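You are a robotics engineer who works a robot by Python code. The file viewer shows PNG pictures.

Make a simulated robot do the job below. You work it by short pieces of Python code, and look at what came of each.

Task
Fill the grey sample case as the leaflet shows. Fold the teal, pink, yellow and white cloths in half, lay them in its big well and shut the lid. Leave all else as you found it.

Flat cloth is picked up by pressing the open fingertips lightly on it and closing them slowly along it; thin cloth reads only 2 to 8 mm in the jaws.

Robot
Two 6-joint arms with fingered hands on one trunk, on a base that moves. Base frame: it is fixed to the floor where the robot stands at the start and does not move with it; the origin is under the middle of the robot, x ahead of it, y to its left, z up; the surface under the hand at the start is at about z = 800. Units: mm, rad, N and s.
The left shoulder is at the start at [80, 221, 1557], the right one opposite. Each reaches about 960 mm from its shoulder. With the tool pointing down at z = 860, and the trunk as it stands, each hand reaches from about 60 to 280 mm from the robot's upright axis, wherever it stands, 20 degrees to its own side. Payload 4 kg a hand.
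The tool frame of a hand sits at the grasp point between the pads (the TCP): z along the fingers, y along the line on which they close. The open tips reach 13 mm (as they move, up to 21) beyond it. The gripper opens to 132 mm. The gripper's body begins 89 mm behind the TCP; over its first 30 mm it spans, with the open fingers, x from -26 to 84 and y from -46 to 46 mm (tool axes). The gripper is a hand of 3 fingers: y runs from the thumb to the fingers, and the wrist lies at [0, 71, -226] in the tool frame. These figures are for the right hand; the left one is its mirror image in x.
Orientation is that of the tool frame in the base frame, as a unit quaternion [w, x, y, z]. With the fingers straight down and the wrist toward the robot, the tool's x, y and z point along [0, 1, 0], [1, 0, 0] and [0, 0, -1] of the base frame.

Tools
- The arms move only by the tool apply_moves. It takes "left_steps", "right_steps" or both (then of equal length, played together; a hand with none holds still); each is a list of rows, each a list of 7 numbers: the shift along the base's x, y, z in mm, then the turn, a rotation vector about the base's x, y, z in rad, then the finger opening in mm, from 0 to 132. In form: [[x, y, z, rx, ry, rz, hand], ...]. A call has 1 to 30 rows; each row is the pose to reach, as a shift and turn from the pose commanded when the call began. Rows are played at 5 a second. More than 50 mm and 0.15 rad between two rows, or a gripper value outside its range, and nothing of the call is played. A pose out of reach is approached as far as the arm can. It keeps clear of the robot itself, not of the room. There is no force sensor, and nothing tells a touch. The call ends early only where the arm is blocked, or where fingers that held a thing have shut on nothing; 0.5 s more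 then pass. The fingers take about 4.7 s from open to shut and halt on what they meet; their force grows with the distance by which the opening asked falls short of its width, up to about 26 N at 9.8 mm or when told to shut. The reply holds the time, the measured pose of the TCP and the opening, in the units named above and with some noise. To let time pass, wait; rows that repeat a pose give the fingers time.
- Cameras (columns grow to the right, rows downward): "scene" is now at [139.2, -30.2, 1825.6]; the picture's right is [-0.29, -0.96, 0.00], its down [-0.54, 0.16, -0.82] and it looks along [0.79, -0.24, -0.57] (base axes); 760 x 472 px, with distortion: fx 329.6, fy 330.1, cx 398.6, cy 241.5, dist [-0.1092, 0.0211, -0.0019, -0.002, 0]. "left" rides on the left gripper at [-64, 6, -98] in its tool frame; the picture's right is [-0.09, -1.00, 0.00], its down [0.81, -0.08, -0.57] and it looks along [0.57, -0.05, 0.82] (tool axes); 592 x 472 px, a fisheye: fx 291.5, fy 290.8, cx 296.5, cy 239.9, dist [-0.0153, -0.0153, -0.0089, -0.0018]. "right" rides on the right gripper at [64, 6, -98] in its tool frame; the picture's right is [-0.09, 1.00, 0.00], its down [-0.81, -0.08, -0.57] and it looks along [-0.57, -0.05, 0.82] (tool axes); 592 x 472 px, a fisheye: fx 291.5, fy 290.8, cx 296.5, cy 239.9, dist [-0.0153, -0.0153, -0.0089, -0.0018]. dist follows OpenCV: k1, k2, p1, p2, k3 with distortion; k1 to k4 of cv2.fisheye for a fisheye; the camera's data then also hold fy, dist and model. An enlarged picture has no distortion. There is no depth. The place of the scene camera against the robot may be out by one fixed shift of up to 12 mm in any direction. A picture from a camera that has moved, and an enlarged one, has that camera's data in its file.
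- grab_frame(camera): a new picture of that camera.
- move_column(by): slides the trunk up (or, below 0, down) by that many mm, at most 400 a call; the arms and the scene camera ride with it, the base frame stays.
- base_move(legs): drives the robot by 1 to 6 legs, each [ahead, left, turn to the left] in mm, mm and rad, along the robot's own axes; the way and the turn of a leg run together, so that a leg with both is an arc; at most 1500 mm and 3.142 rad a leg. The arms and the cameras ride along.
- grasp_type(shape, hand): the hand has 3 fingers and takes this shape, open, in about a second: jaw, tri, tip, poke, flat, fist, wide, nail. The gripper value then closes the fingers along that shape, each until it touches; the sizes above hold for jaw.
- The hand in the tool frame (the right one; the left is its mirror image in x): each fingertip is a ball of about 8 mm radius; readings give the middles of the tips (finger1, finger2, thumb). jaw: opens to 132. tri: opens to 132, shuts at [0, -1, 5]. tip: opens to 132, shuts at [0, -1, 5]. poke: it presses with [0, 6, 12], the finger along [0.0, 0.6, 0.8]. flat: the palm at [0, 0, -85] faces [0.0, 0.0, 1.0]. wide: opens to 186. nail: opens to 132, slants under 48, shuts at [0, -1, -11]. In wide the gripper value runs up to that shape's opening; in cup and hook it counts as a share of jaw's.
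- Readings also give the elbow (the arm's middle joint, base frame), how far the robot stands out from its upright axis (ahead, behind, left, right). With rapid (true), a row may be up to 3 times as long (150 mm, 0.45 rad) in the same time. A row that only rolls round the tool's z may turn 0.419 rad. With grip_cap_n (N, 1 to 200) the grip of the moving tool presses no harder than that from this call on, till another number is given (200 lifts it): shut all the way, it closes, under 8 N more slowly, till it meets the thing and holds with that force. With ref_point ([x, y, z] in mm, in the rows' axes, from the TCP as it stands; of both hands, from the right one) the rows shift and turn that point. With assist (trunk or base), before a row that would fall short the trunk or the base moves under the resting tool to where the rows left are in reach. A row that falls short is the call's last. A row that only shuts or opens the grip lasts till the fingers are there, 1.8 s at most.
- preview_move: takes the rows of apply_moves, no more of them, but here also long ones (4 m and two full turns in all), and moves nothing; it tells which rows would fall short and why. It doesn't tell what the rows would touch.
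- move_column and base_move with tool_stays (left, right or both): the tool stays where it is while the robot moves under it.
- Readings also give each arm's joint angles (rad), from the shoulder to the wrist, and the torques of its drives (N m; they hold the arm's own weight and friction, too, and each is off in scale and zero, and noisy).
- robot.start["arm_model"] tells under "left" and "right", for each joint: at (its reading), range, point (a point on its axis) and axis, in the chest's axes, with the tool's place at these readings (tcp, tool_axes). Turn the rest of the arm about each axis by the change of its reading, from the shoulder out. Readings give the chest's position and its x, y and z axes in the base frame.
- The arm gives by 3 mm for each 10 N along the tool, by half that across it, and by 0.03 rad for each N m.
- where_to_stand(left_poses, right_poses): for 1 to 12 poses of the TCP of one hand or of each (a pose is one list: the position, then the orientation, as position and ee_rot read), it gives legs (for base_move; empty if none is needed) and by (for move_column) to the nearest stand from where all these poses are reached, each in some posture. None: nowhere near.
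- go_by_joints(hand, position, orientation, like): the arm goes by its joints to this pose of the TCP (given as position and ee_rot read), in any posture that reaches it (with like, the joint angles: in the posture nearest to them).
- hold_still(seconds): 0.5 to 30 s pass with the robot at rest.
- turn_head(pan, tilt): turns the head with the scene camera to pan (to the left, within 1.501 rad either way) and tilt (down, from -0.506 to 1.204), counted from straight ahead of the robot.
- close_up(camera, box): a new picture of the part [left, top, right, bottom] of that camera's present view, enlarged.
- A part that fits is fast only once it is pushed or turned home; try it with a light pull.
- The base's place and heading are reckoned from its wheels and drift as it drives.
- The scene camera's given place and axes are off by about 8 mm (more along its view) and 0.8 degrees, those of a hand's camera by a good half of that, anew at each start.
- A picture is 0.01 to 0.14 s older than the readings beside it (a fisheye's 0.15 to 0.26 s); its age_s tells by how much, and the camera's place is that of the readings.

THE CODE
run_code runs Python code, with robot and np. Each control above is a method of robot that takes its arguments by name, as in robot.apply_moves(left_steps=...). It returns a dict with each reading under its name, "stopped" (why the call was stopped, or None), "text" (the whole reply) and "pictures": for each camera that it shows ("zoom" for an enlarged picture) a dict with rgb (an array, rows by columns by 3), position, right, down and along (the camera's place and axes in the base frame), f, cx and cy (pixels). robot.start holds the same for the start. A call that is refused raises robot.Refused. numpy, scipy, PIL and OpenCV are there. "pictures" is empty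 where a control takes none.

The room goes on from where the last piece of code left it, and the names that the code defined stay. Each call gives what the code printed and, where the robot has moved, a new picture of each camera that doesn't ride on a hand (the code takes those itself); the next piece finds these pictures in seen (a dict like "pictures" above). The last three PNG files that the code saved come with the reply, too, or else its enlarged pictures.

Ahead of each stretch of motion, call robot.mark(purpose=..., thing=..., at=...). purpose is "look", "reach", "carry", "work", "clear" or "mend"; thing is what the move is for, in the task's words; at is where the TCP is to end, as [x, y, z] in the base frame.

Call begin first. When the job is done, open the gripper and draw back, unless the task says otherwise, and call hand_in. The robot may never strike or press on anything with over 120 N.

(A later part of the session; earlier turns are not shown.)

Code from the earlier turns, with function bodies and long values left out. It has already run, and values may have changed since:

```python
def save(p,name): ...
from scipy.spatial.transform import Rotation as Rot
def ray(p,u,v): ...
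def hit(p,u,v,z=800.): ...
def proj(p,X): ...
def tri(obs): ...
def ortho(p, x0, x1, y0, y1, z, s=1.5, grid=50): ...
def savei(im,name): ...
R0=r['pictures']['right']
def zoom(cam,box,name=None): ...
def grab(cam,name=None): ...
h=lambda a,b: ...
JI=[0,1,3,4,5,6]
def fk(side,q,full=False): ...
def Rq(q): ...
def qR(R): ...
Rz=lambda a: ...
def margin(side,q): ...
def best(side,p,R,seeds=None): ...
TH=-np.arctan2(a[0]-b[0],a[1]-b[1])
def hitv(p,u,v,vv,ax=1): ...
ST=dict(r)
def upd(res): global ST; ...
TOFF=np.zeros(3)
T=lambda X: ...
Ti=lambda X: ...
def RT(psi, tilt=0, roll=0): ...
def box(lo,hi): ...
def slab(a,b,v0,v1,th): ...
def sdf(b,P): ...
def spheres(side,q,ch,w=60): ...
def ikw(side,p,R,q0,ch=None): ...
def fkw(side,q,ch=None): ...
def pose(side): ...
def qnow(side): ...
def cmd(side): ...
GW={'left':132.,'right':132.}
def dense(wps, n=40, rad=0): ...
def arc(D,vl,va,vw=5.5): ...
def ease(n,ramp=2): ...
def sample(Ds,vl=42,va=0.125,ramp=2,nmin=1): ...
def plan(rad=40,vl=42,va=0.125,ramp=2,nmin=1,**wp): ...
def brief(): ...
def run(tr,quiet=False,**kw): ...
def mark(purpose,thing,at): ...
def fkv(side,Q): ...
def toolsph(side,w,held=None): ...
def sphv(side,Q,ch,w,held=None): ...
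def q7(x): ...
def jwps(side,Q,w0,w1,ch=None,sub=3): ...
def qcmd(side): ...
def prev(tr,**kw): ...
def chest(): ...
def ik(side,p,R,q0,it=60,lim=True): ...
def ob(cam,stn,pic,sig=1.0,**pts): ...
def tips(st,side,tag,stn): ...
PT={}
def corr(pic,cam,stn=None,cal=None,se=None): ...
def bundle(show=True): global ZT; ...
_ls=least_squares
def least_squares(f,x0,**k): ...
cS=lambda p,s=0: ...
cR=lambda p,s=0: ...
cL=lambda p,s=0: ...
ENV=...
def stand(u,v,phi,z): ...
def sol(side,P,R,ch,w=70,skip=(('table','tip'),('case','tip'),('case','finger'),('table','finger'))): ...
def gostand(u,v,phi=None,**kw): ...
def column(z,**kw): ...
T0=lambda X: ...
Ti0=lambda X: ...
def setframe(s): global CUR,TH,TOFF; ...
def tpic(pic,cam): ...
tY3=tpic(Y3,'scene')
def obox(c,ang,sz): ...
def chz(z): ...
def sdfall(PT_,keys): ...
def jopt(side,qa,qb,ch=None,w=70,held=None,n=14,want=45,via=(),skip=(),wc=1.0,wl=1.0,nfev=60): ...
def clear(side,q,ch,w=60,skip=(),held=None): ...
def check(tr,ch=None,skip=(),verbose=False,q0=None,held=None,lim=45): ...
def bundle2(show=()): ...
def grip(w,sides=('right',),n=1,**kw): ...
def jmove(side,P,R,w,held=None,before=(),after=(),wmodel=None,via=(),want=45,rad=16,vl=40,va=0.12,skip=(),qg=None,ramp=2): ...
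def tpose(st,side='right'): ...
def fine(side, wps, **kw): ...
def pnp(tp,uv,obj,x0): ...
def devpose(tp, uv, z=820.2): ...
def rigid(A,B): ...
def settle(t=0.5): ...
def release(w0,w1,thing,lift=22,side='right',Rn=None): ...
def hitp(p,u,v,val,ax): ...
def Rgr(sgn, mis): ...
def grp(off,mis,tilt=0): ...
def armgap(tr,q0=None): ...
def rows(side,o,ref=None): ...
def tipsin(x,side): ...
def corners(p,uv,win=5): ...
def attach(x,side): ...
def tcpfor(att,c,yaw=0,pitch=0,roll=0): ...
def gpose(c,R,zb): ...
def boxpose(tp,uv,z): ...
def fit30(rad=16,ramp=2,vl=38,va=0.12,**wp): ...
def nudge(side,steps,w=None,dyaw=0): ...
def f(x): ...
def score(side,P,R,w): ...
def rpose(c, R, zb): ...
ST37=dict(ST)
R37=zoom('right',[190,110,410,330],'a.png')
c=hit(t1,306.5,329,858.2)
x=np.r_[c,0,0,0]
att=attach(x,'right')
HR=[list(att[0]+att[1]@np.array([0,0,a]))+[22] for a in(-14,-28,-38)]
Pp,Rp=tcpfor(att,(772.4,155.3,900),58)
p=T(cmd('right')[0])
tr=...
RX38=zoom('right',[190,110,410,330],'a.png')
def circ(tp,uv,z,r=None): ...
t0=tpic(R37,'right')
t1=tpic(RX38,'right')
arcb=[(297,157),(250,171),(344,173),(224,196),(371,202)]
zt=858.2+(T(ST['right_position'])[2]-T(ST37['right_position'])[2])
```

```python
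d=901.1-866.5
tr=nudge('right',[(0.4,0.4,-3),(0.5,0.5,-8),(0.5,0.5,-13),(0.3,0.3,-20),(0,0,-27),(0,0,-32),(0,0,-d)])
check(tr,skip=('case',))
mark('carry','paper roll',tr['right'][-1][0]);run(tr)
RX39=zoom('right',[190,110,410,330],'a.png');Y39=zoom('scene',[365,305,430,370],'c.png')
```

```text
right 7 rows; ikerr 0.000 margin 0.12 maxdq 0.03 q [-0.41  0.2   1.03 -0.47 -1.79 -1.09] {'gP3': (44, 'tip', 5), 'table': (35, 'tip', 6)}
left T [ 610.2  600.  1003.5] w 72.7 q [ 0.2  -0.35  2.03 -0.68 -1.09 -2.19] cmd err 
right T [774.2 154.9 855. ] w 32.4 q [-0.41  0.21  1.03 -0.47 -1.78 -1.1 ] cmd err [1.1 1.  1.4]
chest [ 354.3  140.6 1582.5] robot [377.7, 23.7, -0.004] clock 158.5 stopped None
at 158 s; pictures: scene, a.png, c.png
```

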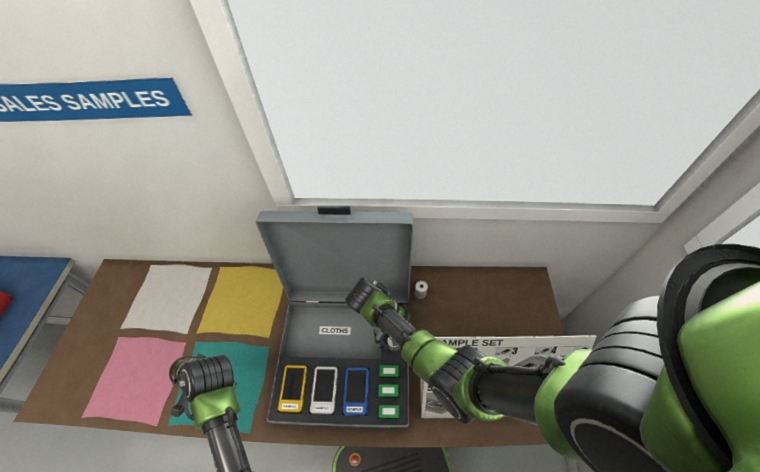

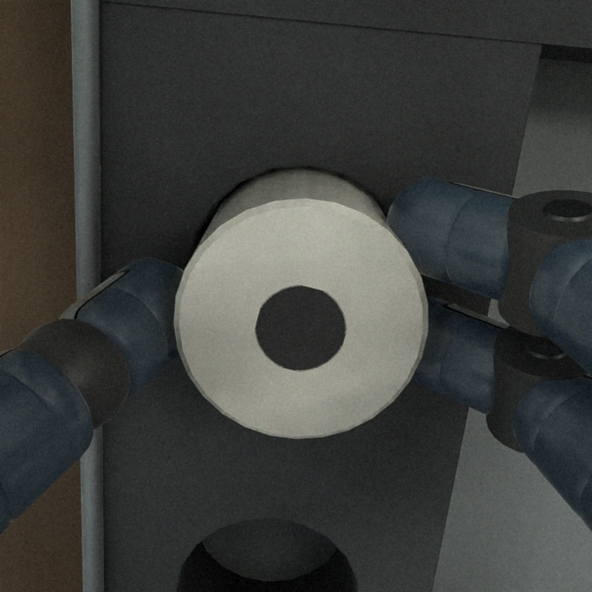

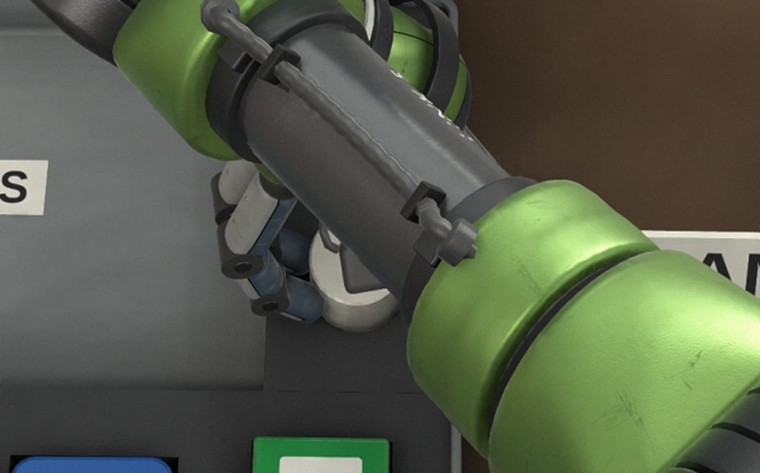

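```python
release(32.4,54,'paper roll',lift=38)
ENV['rollP1']=obox([772.4,155.3,835],0,[38,38,56])
RX40=zoom('right',[190,90,410,310],'a.png')
for psi,rl in[(170,-18),(173,-18),(175,-16),(173,-20)]:
    Rg=RT(psi,0.5,rl);Pg=rpose((958,70.3),Rg,841);s=sol('right',Pg,Rg,chest(),52,(('roll1','tip'),));print(psi,rl,None if s is None else (s[0][JI],s[1],s[2][:4]))
    Ph=Pg+[-6,-10,44];s=sol('right',Ph,Rg,chest(),52,());print('   hover',None if s is None else (s[0][JI],s[1],s[2][:4]))
```

```text
left T [ 610.2  599.9 1003.5] w 72.7 q [ 0.2  -0.35  2.03 -0.68 -1.09 -2.19] cmd err 
right T [773.8 155.  893.1] w 53.3 q [-0.41  0.16  1.21 -0.49 -1.9  -1.16] cmd err [0.6 1.1 1.5]
chest [ 354.1  140.5 1582.5] robot [377.7, 23.7, -0.004] clock 160.7 stopped None
170 -18 (array([ 0.15,  0.11,  1.11,  0.05, -0.48, -2.74]), np.float64(0.26552879029978804), [(13, 'lid', 'tip'), (17, 'leaf', 'fore'), (22, 'roll1', 'finger'), (24, 'case', 'tip')])
   hover (array([ 0.18,  0.04,  1.34,  0.06, -0.63, -2.76]), np.float64(0.2388347448323329), [(20, 'roll1', 'tip'), (22, 'lid', 'tip'), (35, 'leaf', 'fore'), (51, 'case', 'tip')])
173 -18 (array([ 0.16,  0.12,  1.1 ,  0.14, -0.48, -2.87]), np.float64(0.13562360183007716), [(14, 'lid', 'tip'), (18, 'leaf', 'fore'), (22, 'roll1', 'finger'), (24, 'case', 'tip')])
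   hover (array([ 0.19,  0.05,  1.33,  0.14, -0.64, -2.87]), np.float64(0.13350201500332837), [(20, 'roll1', 'tip'), (24, 'lid', 'tip'), (35, 'leaf', 'fore'), (52, 'case', 'tip')])
175 -16 (array([ 0.15,  0.13,  1.1 ,  0.12, -0.5 , -2.88]), np.float64(0.11778160961415773), [(15, 'lid', 'tip'), (21, 'leaf', 'fore'), (22, 'roll1', 'finger'), (25, 'case', 'tip')])
   hover (array([ 0.18,  0.05,  1.33,  0.12, -0.65, -2.89]), np.float64(0.11027380770772455), [(20, 'roll1', 'tip'), (25, 'lid', 'tip'), (37, 'leaf', 'fore'), (52, 'case', 'tip')])
173 -20 (array([ 0.18,  0.12,  1.1 ,  0.23, -0.47, -2.94]), np.float64(0.06567198822983178), [(14, 'lid', 'tip'), (17, 'leaf', 'fore'), (21, 'roll1', 'finger'), (25, 'case', 'tip')])
   hover (array([ 0.21,  0.04,  1.32,  0.2 , -0.63, -2.92]), np.float64(0.08589985947542012), [(20, 'roll1', 'tip'), (24, 'lid', 'tip'), (33, 'leaf', 'fore'), (52, 'case', 'tip')])
at 161 s; pictures: scene, a.png
```

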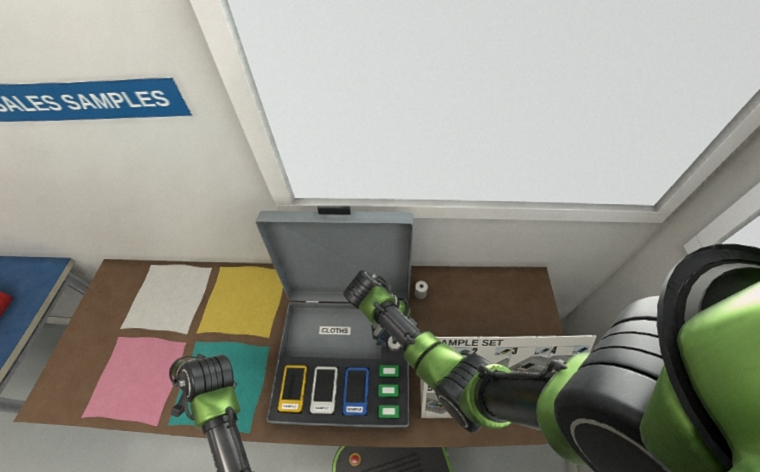

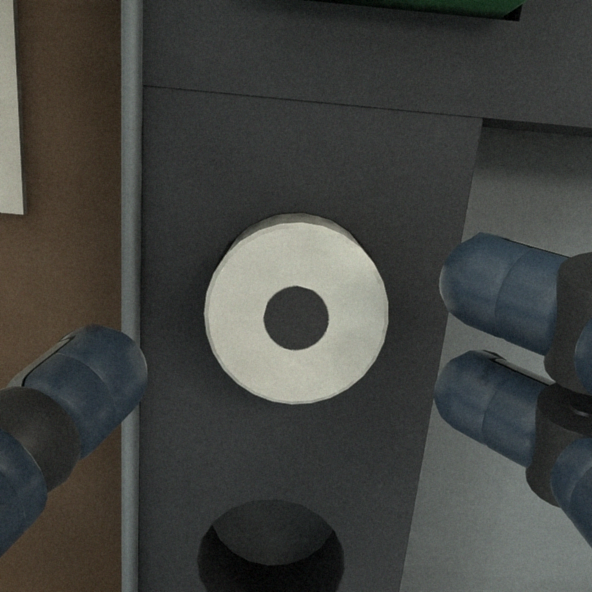

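```python
Rg=RT(174,0.5,-16);Pg=rpose((958,70.3),Rg,841);Ph=Pg+[-6,-10,44]
p=T(cmd('right')[0]);Rc=cmd('right')[1]
tr=jmove('right',Ph,Rg,54,before=[(p+[3,0,8],Rc@Rot.from_euler('X',-np.radians(2)).as_matrix(),54)],vl=30,va=0.12)
print(np.array([T(o[0]) for o in tr['right']]).round(0))
```

```text
goal [ 0.17  0.05  1.33  0.09 -0.65 -2.86] 0.14
right 15 rows; ikerr 0.000 margin 0.11 maxdq 0.18 q [ 0.17  0.05  1.33  0.09 -0.65 -2.86] {'rollP1': (26, 'tip', 0), 'case': (43, 'tip', 0), 'lid': (24, 'tip', 14), 'leaf': (37, 'fore', 14), 'roll1': (20, 'tip', 14)}
every row is in reach
right fingertips at the last pose, as now bent (base frame): [[892.0, -229.0, 883.0], [901.0, -208.0, 889.0], [960.0, -247.0, 887.0]]
[[778. 154. 899.]
 [793. 152. 907.]
 [811. 148. 912.]
 [824. 140. 914.]
 [833. 126. 916.]
 [842. 106. 919.]
 [853.  85. 922.]
 [867.  65. 924.]
 [881.  50. 925.]
 [895.  39. 924.]
 [910.  33. 920.]
 [925.  33. 914.]
 [939.  41. 904.]
 [949.  52. 895.]
 [953.  59. 890.]]
at 161 s; pictures: scene
```

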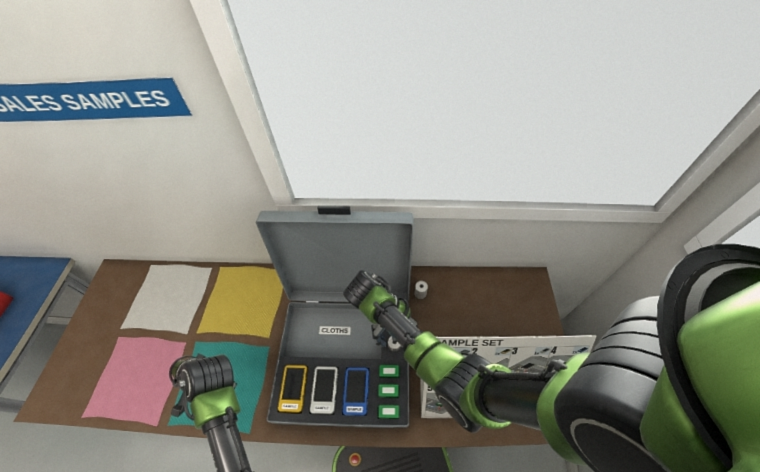

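```python
mark('reach','paper roll',Ti(Pg))
run(tr,quiet=True);settle();brief()
RX41=zoom('right',[170,70,430,330],'a.png');Y41=zoom('scene',[385,240,475,350],'c.png')
```

```text
left T [ 610.3  599.5 1003.6] w 72.7 q [ 0.2  -0.35  2.03 -0.68 -1.09 -2.19] cmd err 
right T [954.   58.4 891. ] w 53.3 q [ 0.17  0.05  1.33  0.09 -0.65 -2.85] cmd err [ 0.8 -0.5  1.5]
chest [ 354.4  139.8 1582.5] robot [377.7, 23.7, -0.004] clock 164.6 stopped None
at 165 s; pictures: scene, a.png, c.png
```

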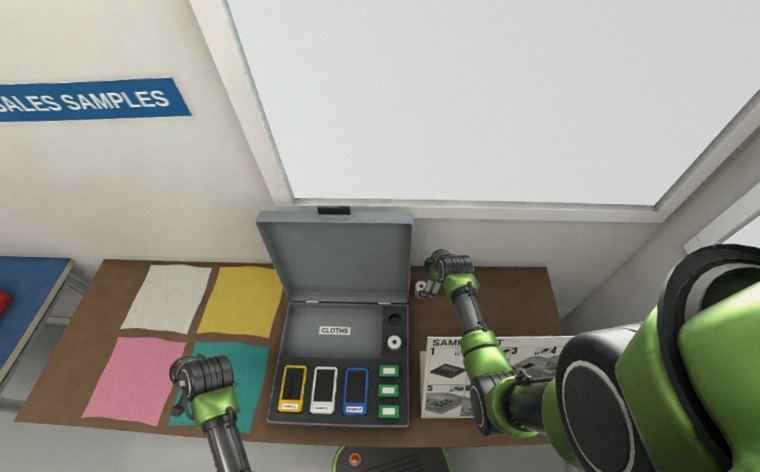

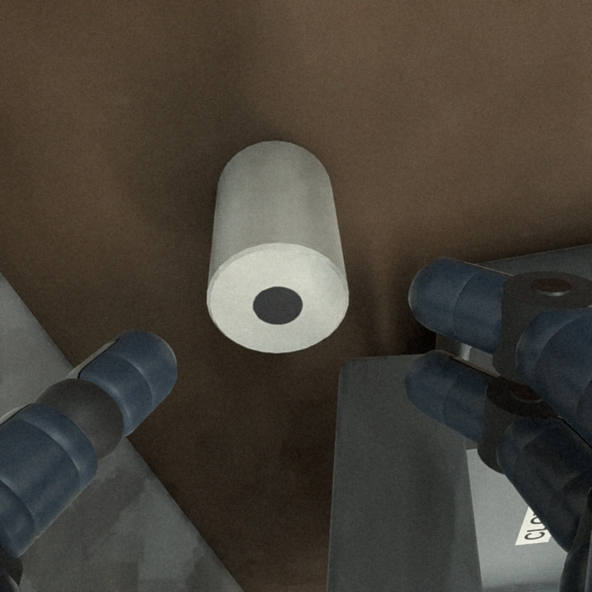

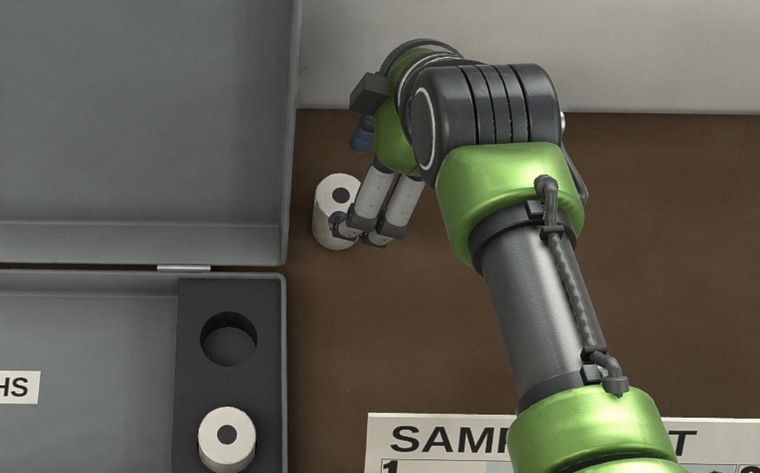

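```python
t1=tpic(RX41,'right');c,e=tri([(t1,277.5,305.5),(tpic(Y41,'scene'),341,195.5)]);print(c,e,hit(t1,277.5,305.5,858.2))
c=hit(t1,277.5,305.5,858.2)
Pg=rpose(c,Rg,841)
tr=fine('right',[(Pg+[-1,-3,24],Rg,54),(Pg,Rg,53)],vl=12,rad=10);check(tr)
run(tr,quiet=True)
grip(27,grip_cap_n=9);settle()
ST42=dict(ST);R42=zoom('right',[190,110,410,330],'a.png');print(ST['right_width'])
```

```text
[958.7   69.53 857.11] [0.05187946895573901, 0.05187946895557538] [958.59  68.65 858.2 ]
track err [ 0.8 -0.5  1.5] [-0.06 -0.01 -0.27]
right 5 rows; ikerr 0.000 margin 0.14 maxdq 0.06 q [ 0.15  0.12  1.1   0.1  -0.49 -2.86] {'roll1': (6, 'tip', 3), 'lid': (16, 'tip', 3), 'leaf': (20, 'fore', 4), 'case': (25, 'tip', 4), 'table': (25, 'tip', 4)}
right width 34.6 [[12.1, 23.8, 4.9], [-11.5, 25.5, 4.7], [0.8, -25.1, 4.3]] [959.4  67.7 845.4]
34.6
at 168 s; pictures: scene, a.png
```

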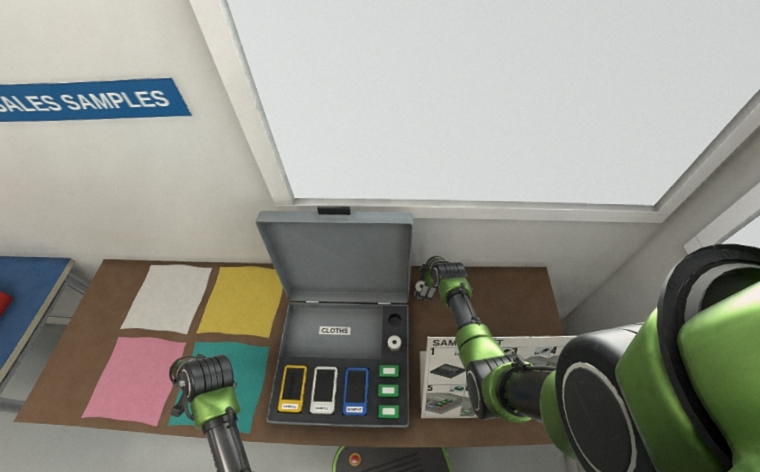

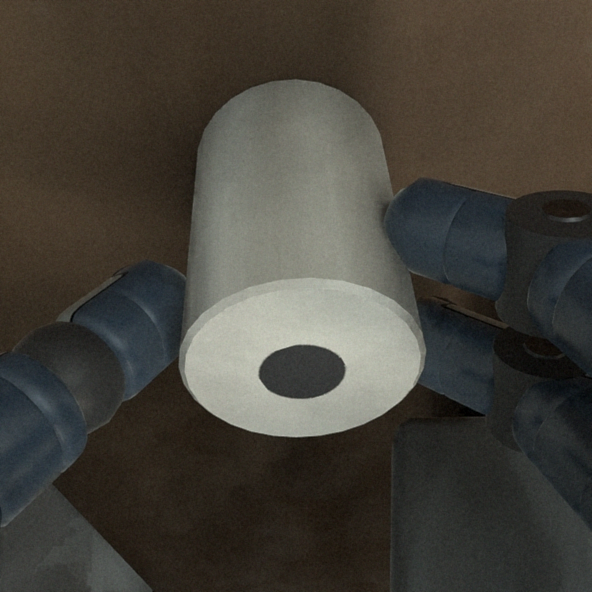

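```python
t0=tpic(R42,'right');c=hit(t0,302,372,857.6);print(c)
arcb=[(294,79),(235,98),(350,93),(206,130),(377,124)];print(circ(t0,arcb,803.2))
x=np.r_[c,0,0,0];att=attach(x,'right')
HR=[list(att[0]+att[1]@np.array([0,0,a]))+[22] for a in(-14,-28,-38)]
ENV.pop('roll1')
Pp,Rp=tcpfor(att,(851.3,155.4,899),-72)
p=T(cmd('right')[0])
tr=jmove('right',Pp+[-4,-2,16],Rp,27,held=HR,wmodel=36,before=[(p+[-1,-3,16],Rg,27),(p+[-8,-12,44],Rg,27)],after=[(Pp,Rp,27)],vl=26,va=0.1,want=35)
print(np.array([T(o[0]) for o in tr['right']]).round(0))
```

```text
[958.93  69.4  857.6 ]
[957.8  68.7  19.6]
goal [-0.44  0.01  1.42 -0.71 -1.61 -0.9 ] 0.4
right 19 rows; ikerr 0.000 margin 0.15 maxdq 0.16 q [-0.44  0.03  1.34 -0.71 -1.56 -0.87] {'table': (1, 'held', 0), 'lid': (18, 'tip', 0), 'leaf': (22, 'fore', 0), 'case': (-1, 'held', 18), 'rollP1': (35, 'held', 16)}
every row is in reach
right fingertips at the last pose, as now bent (base frame): [[850.0, -86.0, 880.0], [873.0, -87.0, 887.0], [856.0, -136.0, 884.0]]
[[958.  66. 852.]
 [956.  62. 868.]
 [947.  54. 889.]
 [933.  48. 896.]
 [919.  46. 902.]
 [907.  47. 908.]
 [896.  49. 913.]
 [885.  53. 918.]
 [876.  58. 922.]
 [867.  65. 926.]
 [860.  74. 929.]
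 [854.  84. 931.]
 [850.  95. 931.]
 [847. 108. 930.]
 [846. 121. 926.]
 [845. 134. 919.]
 [845. 146. 908.]
 [848. 153. 895.]
 [850. 154. 887.]]
at 168 s; pictures: scene
```

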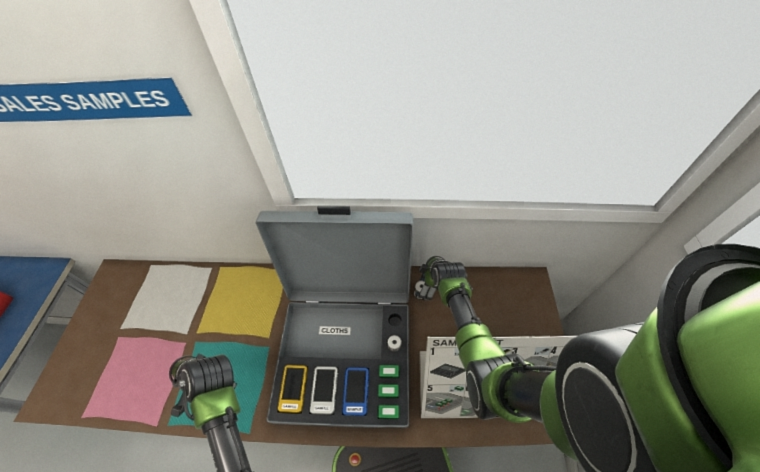

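```python
mark('carry','paper roll',Ti(Pp))
run(tr,quiet=True);settle();brief()
RX43=zoom('right',[190,110,410,330],'a.png');Y43=zoom('scene',[365,290,430,355],'c.png')
```

```text
left T [ 610.3  599.9 1003.5] w 72.7 q [ 0.2  -0.35  2.02 -0.68 -1.09 -2.19] cmd err 
right T [850.8 155.  887.8] w 34.6 q [-0.43  0.04  1.34 -0.71 -1.56 -0.87] cmd err [0.9 0.6 1.1]
chest [ 354.1  140.4 1582.5] robot [377.7, 23.7, -0.004] clock 172.4 stopped None
at 172 s; pictures: scene, a.png, c.png
```

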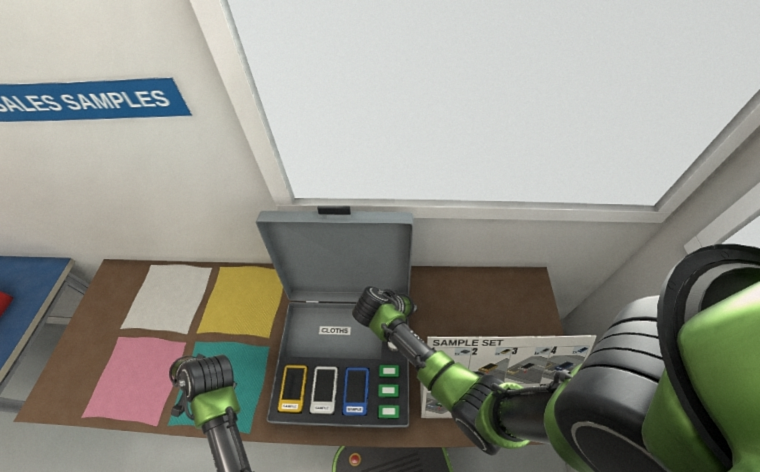

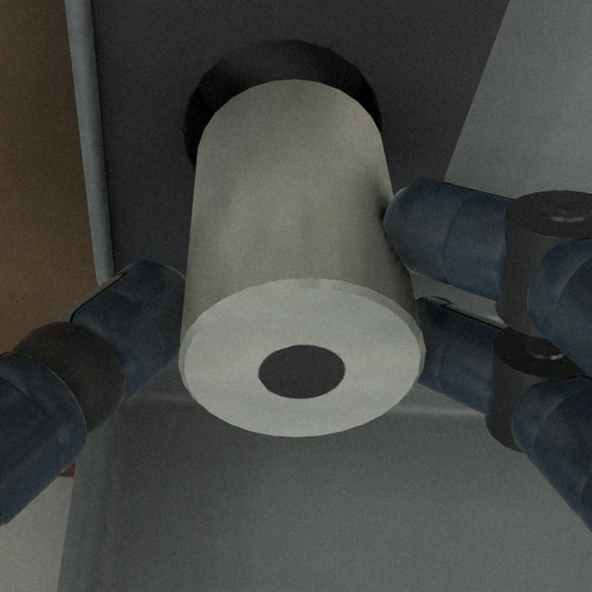

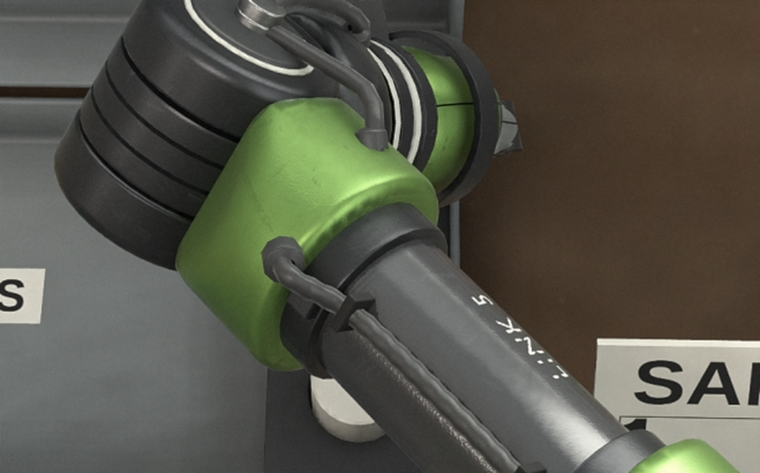

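```python
t1=tpic(RX43,'right');zt=857.6+(T(ST['right_position'])[2]-T(ST42['right_position'])[2])
hc=circ(t1,[(286,40),(222,58),(345,56),(183,125),(381,115),(192,160)],836,21.5);ft=circ(t1,arcb,zt-54.4);print(hc,ft,zt)
dx=hc[:2]-ft[:2];print(dx)
assert np.abs(dx).max()<4
d=zt-866.5
tr=nudge('right',[(*dx*0.7,-2),(*dx,-6),(*dx,-12),(*dx,-19),(*dx,-26),(*dx,-31),(*dx,-d)])
check(tr,skip=('case',))
mark('carry','paper roll',tr['right'][-1][0]);run(tr)
RX44=zoom('right',[190,110,410,330],'a.png')
```

```text
[849.9 154.9  21.5] [850.8 156.6  19.6] 900.1
[-0.9 -1.7]
right 7 rows; ikerr 0.000 margin 0.45 maxdq 0.03 q [-0.44  0.06  1.2  -0.72 -1.48 -0.8 ] {'lid': (30, 'tip', 4), 'rollP1': (23, 'tip', 6), 'leaf': (32, 'fore', 6), 'table': (34, 'tip', 6)}
left T [ 610.3  599.9 1003.5] w 72.7 q [ 0.2  -0.35  2.03 -0.68 -1.09 -2.19] cmd err 
right T [849.7 153.5 854.1] w 34.6 q [-0.43  0.07  1.2  -0.72 -1.48 -0.8 ] cmd err [0.7 0.8 1. ]
chest [ 354.2  140.4 1582.5] robot [377.7, 23.7, -0.004] clock 174.2 stopped None
at 174 s; pictures: scene, a.png
```

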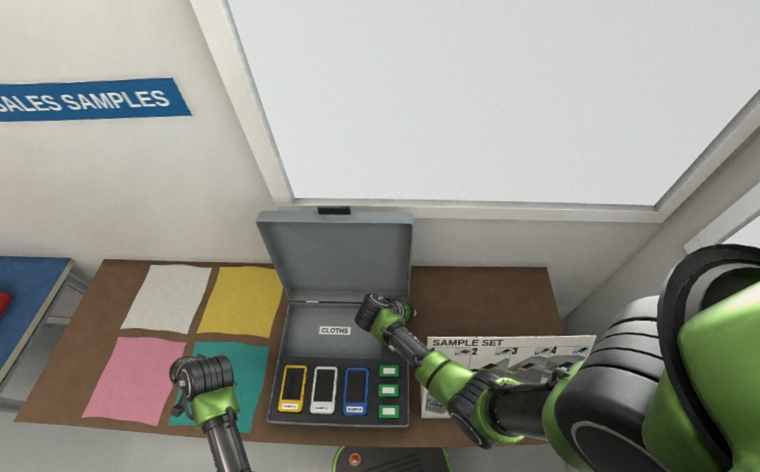

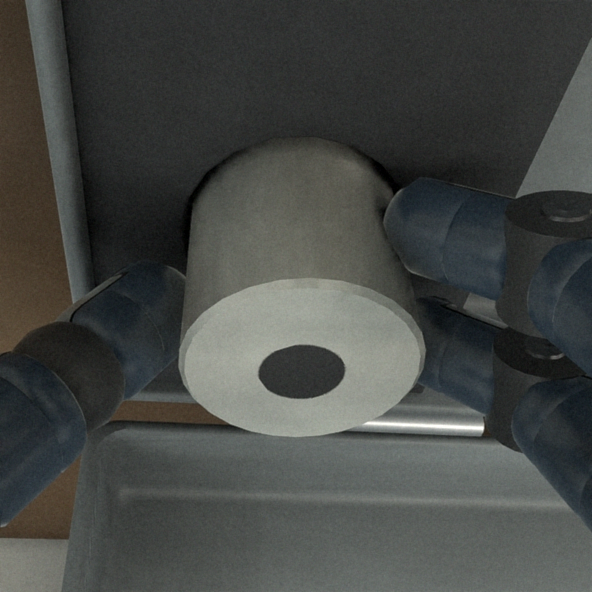

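```python
release(34.6,53,'paper roll',lift=40)
ENV['rollP2']=obox([851.5,155.4,835],0,[38,38,56])
RX45=zoom('right',[190,90,410,310],'a.png')
SKC=(('table','tip'),('table','finger'),('case','tip'),('case','finger'))
for ub in(200,250,300):
  for z in(1350,1420,1490):
    out=[]
    for n,u,zz,tl,vc in[('near',639,817,0,677),('nearUp',660,985,-15,677),('far',920,817,0,679),('farUp',820,985,-15,679),('lay0',868,915,-15,345),('lay1',775,825,-35,345)]:
        ch=stand(ub,vc,0,z);s=sol('right',(u,vc-88,zz),RT(180,tl),ch,40,SKC)
        out.append((n,None) if s is None else (n,round(float(s[1]),2),round(float(s[0][3]),1),round(float(s[0][5]),1),s[2][0][0],s[2][0][1]))
    print(ub,z,out)
```

```text
left T [ 610.3  599.9 1003.5] w 72.7 q [ 0.2  -0.35  2.02 -0.68 -1.09 -2.19] cmd err 
right T [849.4 153.2 894.7] w 53.3 q [-0.43  0.02  1.38 -0.71 -1.58 -0.89] cmd err [0.4 0.5 1.6]
chest [ 354.1  140.4 1582.5] robot [377.7, 23.7, -0.004] clock 176.6 stopped None
200 1350 [('near', 0.3, 2.0, -1.3, 56, 'case'), ('nearUp', 0.16, 2.4, -1.5, 156, 'yelP'), ('far', 0.15, 1.1, -1.0, -7, 'lid'), ('farUp', 0.11, 2.0, -1.3, 99, 'lid'), ('lay0', 0.15, 1.7, -1.1, 0, 'lid'), ('lay1', 0.74, 1.8, -0.6, 1, 'blueP')]
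200 1420 [('near', 0.37, 1.9, -1.1, 56, 'case'), ('nearUp', 0.28, 2.3, -1.2, 156, 'yelP'), ('far', 0.21, 0.8, -0.7, -7, 'lid'), ('farUp', 0.17, 1.9, -1.1, 99, 'lid'), ('lay0', 0.22, 1.5, -0.9, 0, 'lid'), ('lay1', 0.99, 1.6, -0.4, 1, 'blueP')]
200 1490 [('near', 0.46, 1.6, -0.9, 56, 'case'), ('nearUp', 0.41, 2.1, -1.0, 156, 'yelP'), ('far', None), ('farUp', 0.24, 1.7, -0.9, 99, 'lid'), ('lay0', 0.31, 1.4, -0.7, 0, 'lid'), ('lay1', 1.1, 1.3, -0.4, 1, 'blueP')]
250 1350 [('near', 0.38, 2.1, -1.3, 56, 'case'), ('nearUp', 0.04, 2.5, -1.5, 156, 'yelP'), ('far', 0.15, 1.3, -1.1, -7, 'lid'), ('farUp', 0.13, 2.1, -1.4, 99, 'lid'), ('lay0', 0.17, 1.9, -1.1, 0, 'lid'), ('lay1', 0.66, 1.9, -0.6, 1, 'blueP')]
250 1420 [('near', 0.46, 2.0, -1.1, 55, 'case'), ('nearUp', 0.18, 2.4, -1.3, 156, 'yelP'), ('far', 0.2, 1.1, -0.9, -7, 'lid'), ('farUp', 0.2, 2.0, -1.2, 99, 'lid'), ('lay0', 0.24, 1.7, -1.0, 0, 'lid'), ('lay1', 0.88, 1.7, -0.5, 1, 'blueP')]
250 1490 [('near', 0.56, 1.7, -0.9, 56, 'case'), ('nearUp', 0.35, 2.2, -1.1, 156, 'yelP'), ('far', 0.3, 0.7, -0.6, -7, 'lid'), ('farUp', 0.27, 1.9, -1.0, 99, 'lid'), ('lay0', 0.33, 1.5, -0.8, 0, 'lid'), ('lay1', 0.98, 1.4, -0.5, 1, 'blueP')]
300 1350 [('near', 0.33, 2.2, -1.3, 55, 'case'), ('nearUp', None), ('far', 0.16, 1.5, -1.1, -7, 'lid'), ('farUp', 0.16, 2.3, -1.4, 91, 'case'), ('lay0', 0.2, 2.0, -1.2, 0, 'lid'), ('lay1', 0.56, 2.0, -0.7, 1, 'blueP')]
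300 1420 [('near', 0.52, 2.0, -1.1, 56, 'case'), ('nearUp', 0.1, 2.5, -1.3, 156, 'yelP'), ('far', 0.21, 1.3, -0.9, -7, 'lid'), ('farUp', 0.24, 2.1, -1.2, 99, 'lid'), ('lay0', 0.27, 1.9, -1.0, 0, 'lid'), ('lay1', 0.79, 1.8, -0.6, 1, 'blueP')]
300 1490 [('near', 0.7, 1.8, -0.9, 56, 'case'), ('nearUp', 0.27, 2.3, -1.1, 156, 'yelP'), ('far', 0.29, 1.0, -0.7, -7, 'lid'), ('farUp', 0.32, 2.0, -1.0, 99, 'lid'), ('lay0', 0.37, 1.7, -0.8, 0, 'lid'), ('lay1', 0.87, 1.5, -0.6, 1, 'blueP')]
at 177 s; pictures: scene, a.png
```

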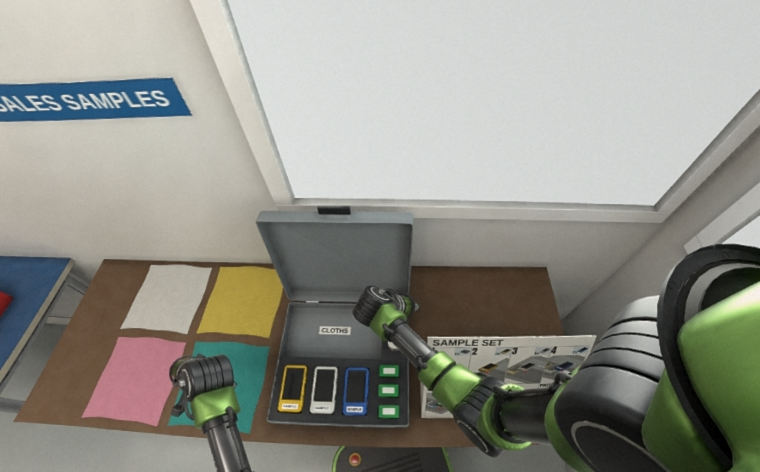

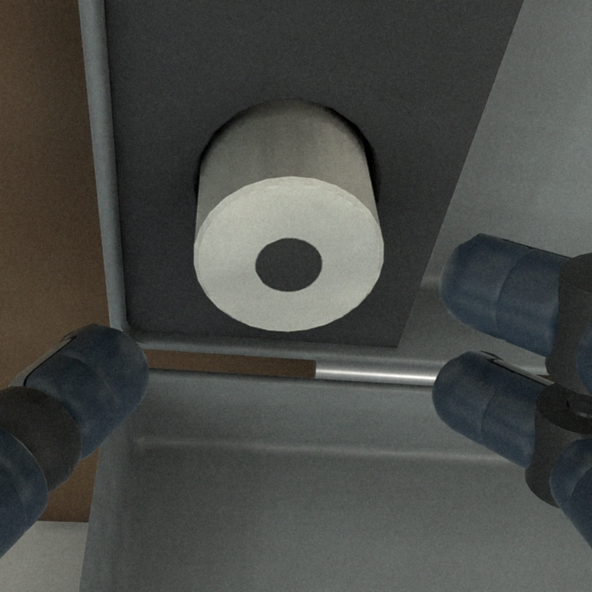

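```python
REFc=tpic(zoom('scene',[255,290,420,430],'a.png'),'scene')
REFt=tY3
print('base corners',[hit(cR(R0),*h(a,b),z).round(0) for a,b,z in((300,33,250),(372,200,250),(335,300,250),(180,343,250),(125,140,250))])
def relpose(side,fwd,half,z,tilt=0.7,yawoff=0,ch=None):
    # pose relative to the robot's base
    x,y,hd=ST['robot x, y, heading'];sg=1 if side=='left' else -1
    return np.array([x,y,0])+Rz(hd)@np.array([fwd,sg*half,z]),Rz(hd-TH)@RT(180+sg*yawoff,tilt)
wp={}
for s in('left','right'):
    P,R=relpose(s,379,93,1013);so=sol(s,T(P),R,chest(),60,());print(s,T(P).round(0),so[0][JI],so[1],so[2][:3])
    pre=[]
    if s=='right':
        p,Rc=cmd(s);pre=[(p+Rz(TH)@[-4,3,14],Rc,54)]
    qa=ikw(s,*pre[0][:2],qnow(s))[0] if pre else qcmd(s)
    Q=jopt(s,qa,so[0],w=60);w_=pre+jwps(s,Q,GW[s],60);w_[-1]=(P,R,60);wp[s]=w_
tr=fit30(**wp);qq=check(tr);armgap(tr);prev(tr)
print(np.array([np.r_[T(a[0]),T(b[0])] for a,b in zip(tr['left'],tr['right'])]).round(0))
for f in np.linspace(0,1,6):
    ch=stand(350-90*f,140+537*f,17.4*(1-f),1583);print(f,clear('right',qq['right'],ch,60)[:2],clear('left',qq['left'],ch,60)[:2])
```

```text
base corners [array([203., 210., 250.]), array([277., -84., 250.]), array([ 185., -221.,  250.]), array([-150., -227.,  250.]), array([-180.,  185.,  250.])]
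left [ 686.  339. 1013.] [-0.52 -0.31  2.07 -0.35 -1.16 -2.58] 0.41828183206996394 [(154, 'whiteP', 'tip'), (156, 'blueP', 'tip'), (158, 'case', 'tip')]
right [ 742.  162. 1013.] [-0.5  -0.32  2.08 -0.34 -1.16 -2.6 ] 0.40022489848354104 [(39, 'leaf', 'cam'), (123, 'lid', 'finger'), (136, 'rollP1', 'tip')]
left 17 rows; ikerr 0.000 margin 0.42 maxdq 0.05 q [-0.52 -0.31  2.07 -0.35 -1.16 -2.58] {}
right 17 rows; ikerr 0.000 margin 0.38 maxdq 0.14 q [-0.5  -0.32  2.08 -0.34 -1.16 -2.6 ] {'rollP2': (28, 'tip', 0), 'lid': (39, 'tip', 0), 'rollP1': (43, 'tip', 0), 'leaf': (39, 'cam', 16)}
arm gap (58, 15, 'wrist', 'wrist')
every row is in reach
left fingertips at the last pose, as now bent (base frame): [[712.0, 128.0, 1009.0], [712.0, 104.0, 1009.0], [803.0, 115.0, 1008.0]]
right fingertips at the last pose, as now bent (base frame): [[723.0, -83.0, 1010.0], [723.0, -59.0, 1010.0], [793.0, -71.0, 1010.0]]
[[ 612.  594. 1003.  846.  155.  904.]
 [ 616.  582. 1003.  841.  160.  916.]
 [ 622.  564. 1003.  836.  165.  927.]
 [ 628.  547. 1003.  831.  170.  937.]
 [ 634.  530. 1004.  827.  174.  946.]
 [ 639.  512. 1004.  822.  178.  954.]
 [ 644.  495. 1004.  817.  181.  962.]
 [ 649.  478. 1005.  812.  182.  970.]
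 [ 654.  461. 1005.  806.  182.  977.]
 [ 659.  444. 1006.  799.  182.  983.]
 [ 664.  427. 1007.  792.  181.  990.]
 [ 669.  410. 1008.  785.  179.  995.]
 [ 673.  393. 1009.  776.  176. 1001.]
 [ 678.  375. 1010.  767.  173. 1005.]
 [ 682.  357. 1012.  756.  168. 1010.]
 [ 685.  345. 1012.  747.  164. 1012.]
 [ 686.  339. 1013.  742.  162. 1013.]]
0.0 [(40, 'leaf', 'cam'), (122, 'lid', 'finger')] [(155, 'whiteP', 'tip'), (157, 'blueP', 'tip')]
0.2 [(88, 'leaf', 'cam'), (139, 'lid', 'finger')] [(156, 'yelP', 'tip'), (157, 'whiteP', 'tip')]
0.4 [(155, 'whiteP', 'tip'), (156, 'blueP', 'tip')] [(157, 'yelP', 'tip'), (160, 'case', 'tip')]
0.6000000000000001 [(156, 'whiteP', 'tip'), (156, 'yelP', 'tip')] [(177, 'case', 'tip'), (187, 'yelP', 'tip')]
0.8 [(156, 'yelP', 'tip'), (159, 'case', 'tip')] [(197, 'table', 'tip'), (227, 'case', 'tip')]
1.0 [(172, 'case', 'tip'), (181, 'yelP', 'tip')] [(197, 'table', 'tip'), (294, 'case', 'tip')]
at 177 s; pictures: scene, a.png
```

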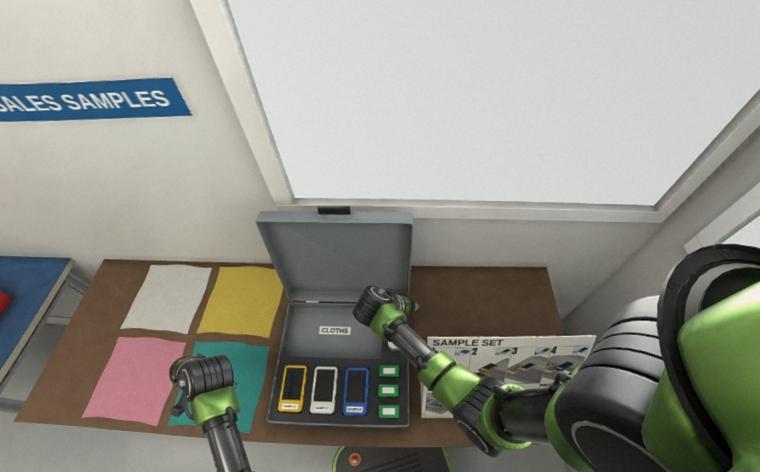

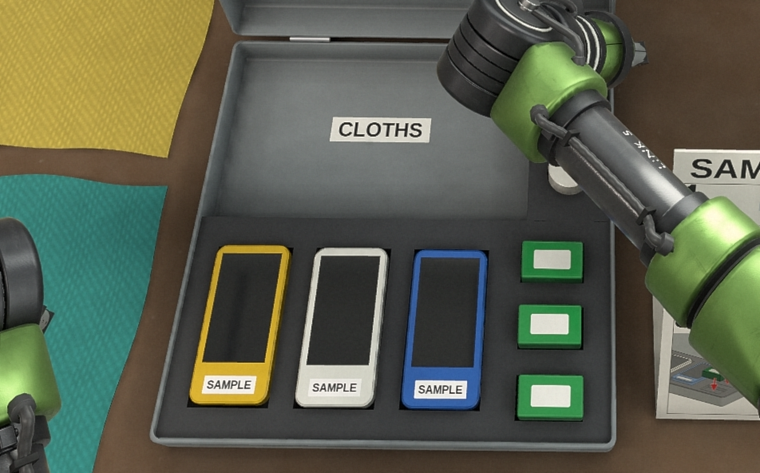

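```python
mark('reach','teal cloth',Ti([639,584,900]))
run(tr,quiet=True)
gostand(260,677,0)
column(1470)
upd(robot.turn_head(pan=0.0,tilt=1.05));brief()
S50=grab('scene');L50=grab('left','a.png');R50=grab('right','b.png')
```

```text
leg [ -9.52 550.06] -0.3050652717676929
left T [ 650.1  747.3 1013.4] w 60.5 q [-0.52 -0.31  2.07 -0.35 -1.16 -2.59] cmd err 
right T [ 647.3  561.4 1014.3] w 59.0 q [-0.5  -0.31  2.08 -0.34 -1.16 -2.6 ] cmd err 
chest [ 271.3  663.3 1582.5] robot [459.6, 552.4, -0.33] clock 183.8 stopped None
left T [649.9 749.2 901. ] w 60.5 q [-0.52 -0.31  2.07 -0.35 -1.16 -2.59] cmd err 
right T [647.3 563.3 901.7] w 59.0 q [-0.5  -0.31  2.08 -0.34 -1.16 -2.6 ] cmd err 
chest [ 271.2  665.9 1469.6] robot [459.6, 552.6, -0.33] clock 187.0 stopped None
at 187 s; pictures: scene, a.png, b.png
```

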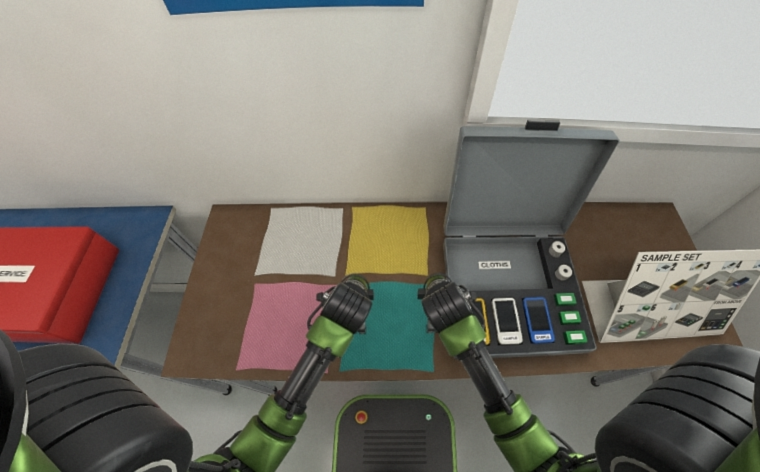

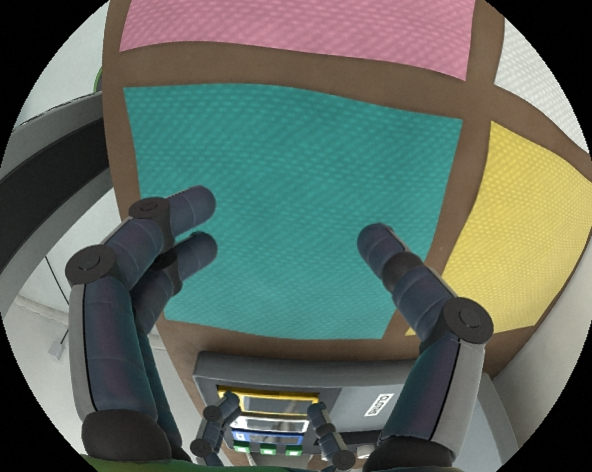

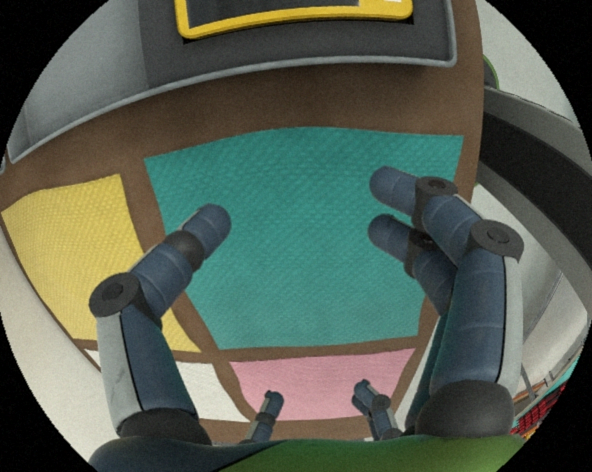

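```python
LM={n:T0(PT[n]) for n in PT}
def localize(obs,show=True):
    # obs: (pic,cam,name or xyz,u,v); refits the table frame in odometry coordinates
    global TH,TOFF
    c0=T(np.r_[ST['robot x, y, heading'][:2],0]);th0,t0_=TH,TOFF.copy()
    def setx(x):
        global TH,TOFF
        TH=th0+x[2];TOFF=np.r_[ST['robot x, y, heading'][:2],0]-Rz(TH)@(c0+[x[0],x[1],0])
    def f(x):
        setx(x);out=[]
        for pic,cam,n,u,v in obs:
            X=LM[n] if isinstance(n,str) else np.array(n,float);out.append((hit(tpic(pic,cam),u,v,X[2])-X)[:2])
        return np.ravel(out)
    r_=_ls(f,np.zeros(3),x_scale=[10,10,0.02],loss='soft_l1',f_scale=2,diff_step=None);setx(r_.x)
    print('shift',r_.x[:2].round(1),'deg',np.degrees(r_.x[2]).round(2),'base',T(np.r_[ST['robot x, y, heading'][:2],0])[:2].round(1),'phi',np.degrees(ST['robot x, y, heading'][2]-TH).round(2))
    if show: print(r_.fun.reshape(-1,2).round(1).tolist())
o=[(L50,'left',n,*uv) for n,uv in dict(tFL=(124,87),tBL=(462,119),yFL=(490,121),pBR=(466,80),pFR=(120,51),tFR=(168,319),tBR=(384,338)).items()]
o+=[(R50,'right',n,*uv) for n,uv in dict(tBR=(144,157),tFR=(463,136),yFR=(120,174),tBL=(220,348),tFL=(417,336)).items()]
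localize(o);brief()
Z50=zoom('scene',[225,190,485,390],'c.png')
savei(np.hstack([ortho(tpic(L50,'left'),490,790,660,830,804.5,s=3,grid=20),ortho(tpic(R50,'right'),490,790,530,700,804.5,s=3,grid=20)]),'a.png')
savei(ortho(tpic(S50,'scene'),480,1080,80,1120,804.5,s=1.2,grid=50),'b.png')
```

```text
shift [-3.1 -5.3] deg -0.56 base [266.7 660.3] phi -0.64
[[1.6, 0.4], [-1.7, -0.1], [-3.0, -0.4], [0.7, 0.7], [1.1, 0.5], [4.5, 1.4], [4.2, 2.5], [-2.4, -2.6], [0.5, 0.2], [-2.6, 1.2], [-6.0, -11.6], [1.2, -2.2]]
left T [645.9 747.6 901. ] w 60.5 q [-0.52 -0.31  2.07 -0.35 -1.16 -2.59] cmd err 
right T [645.2 561.7 901.7] w 59.0 q [-0.5  -0.31  2.08 -0.34 -1.16 -2.6 ] cmd err 
chest [ 268.1  660.6 1469.6] robot [459.6, 552.6, -0.33] clock 187.0 stopped None
at 187 s; pictures: c.png, a.png, b.png
```

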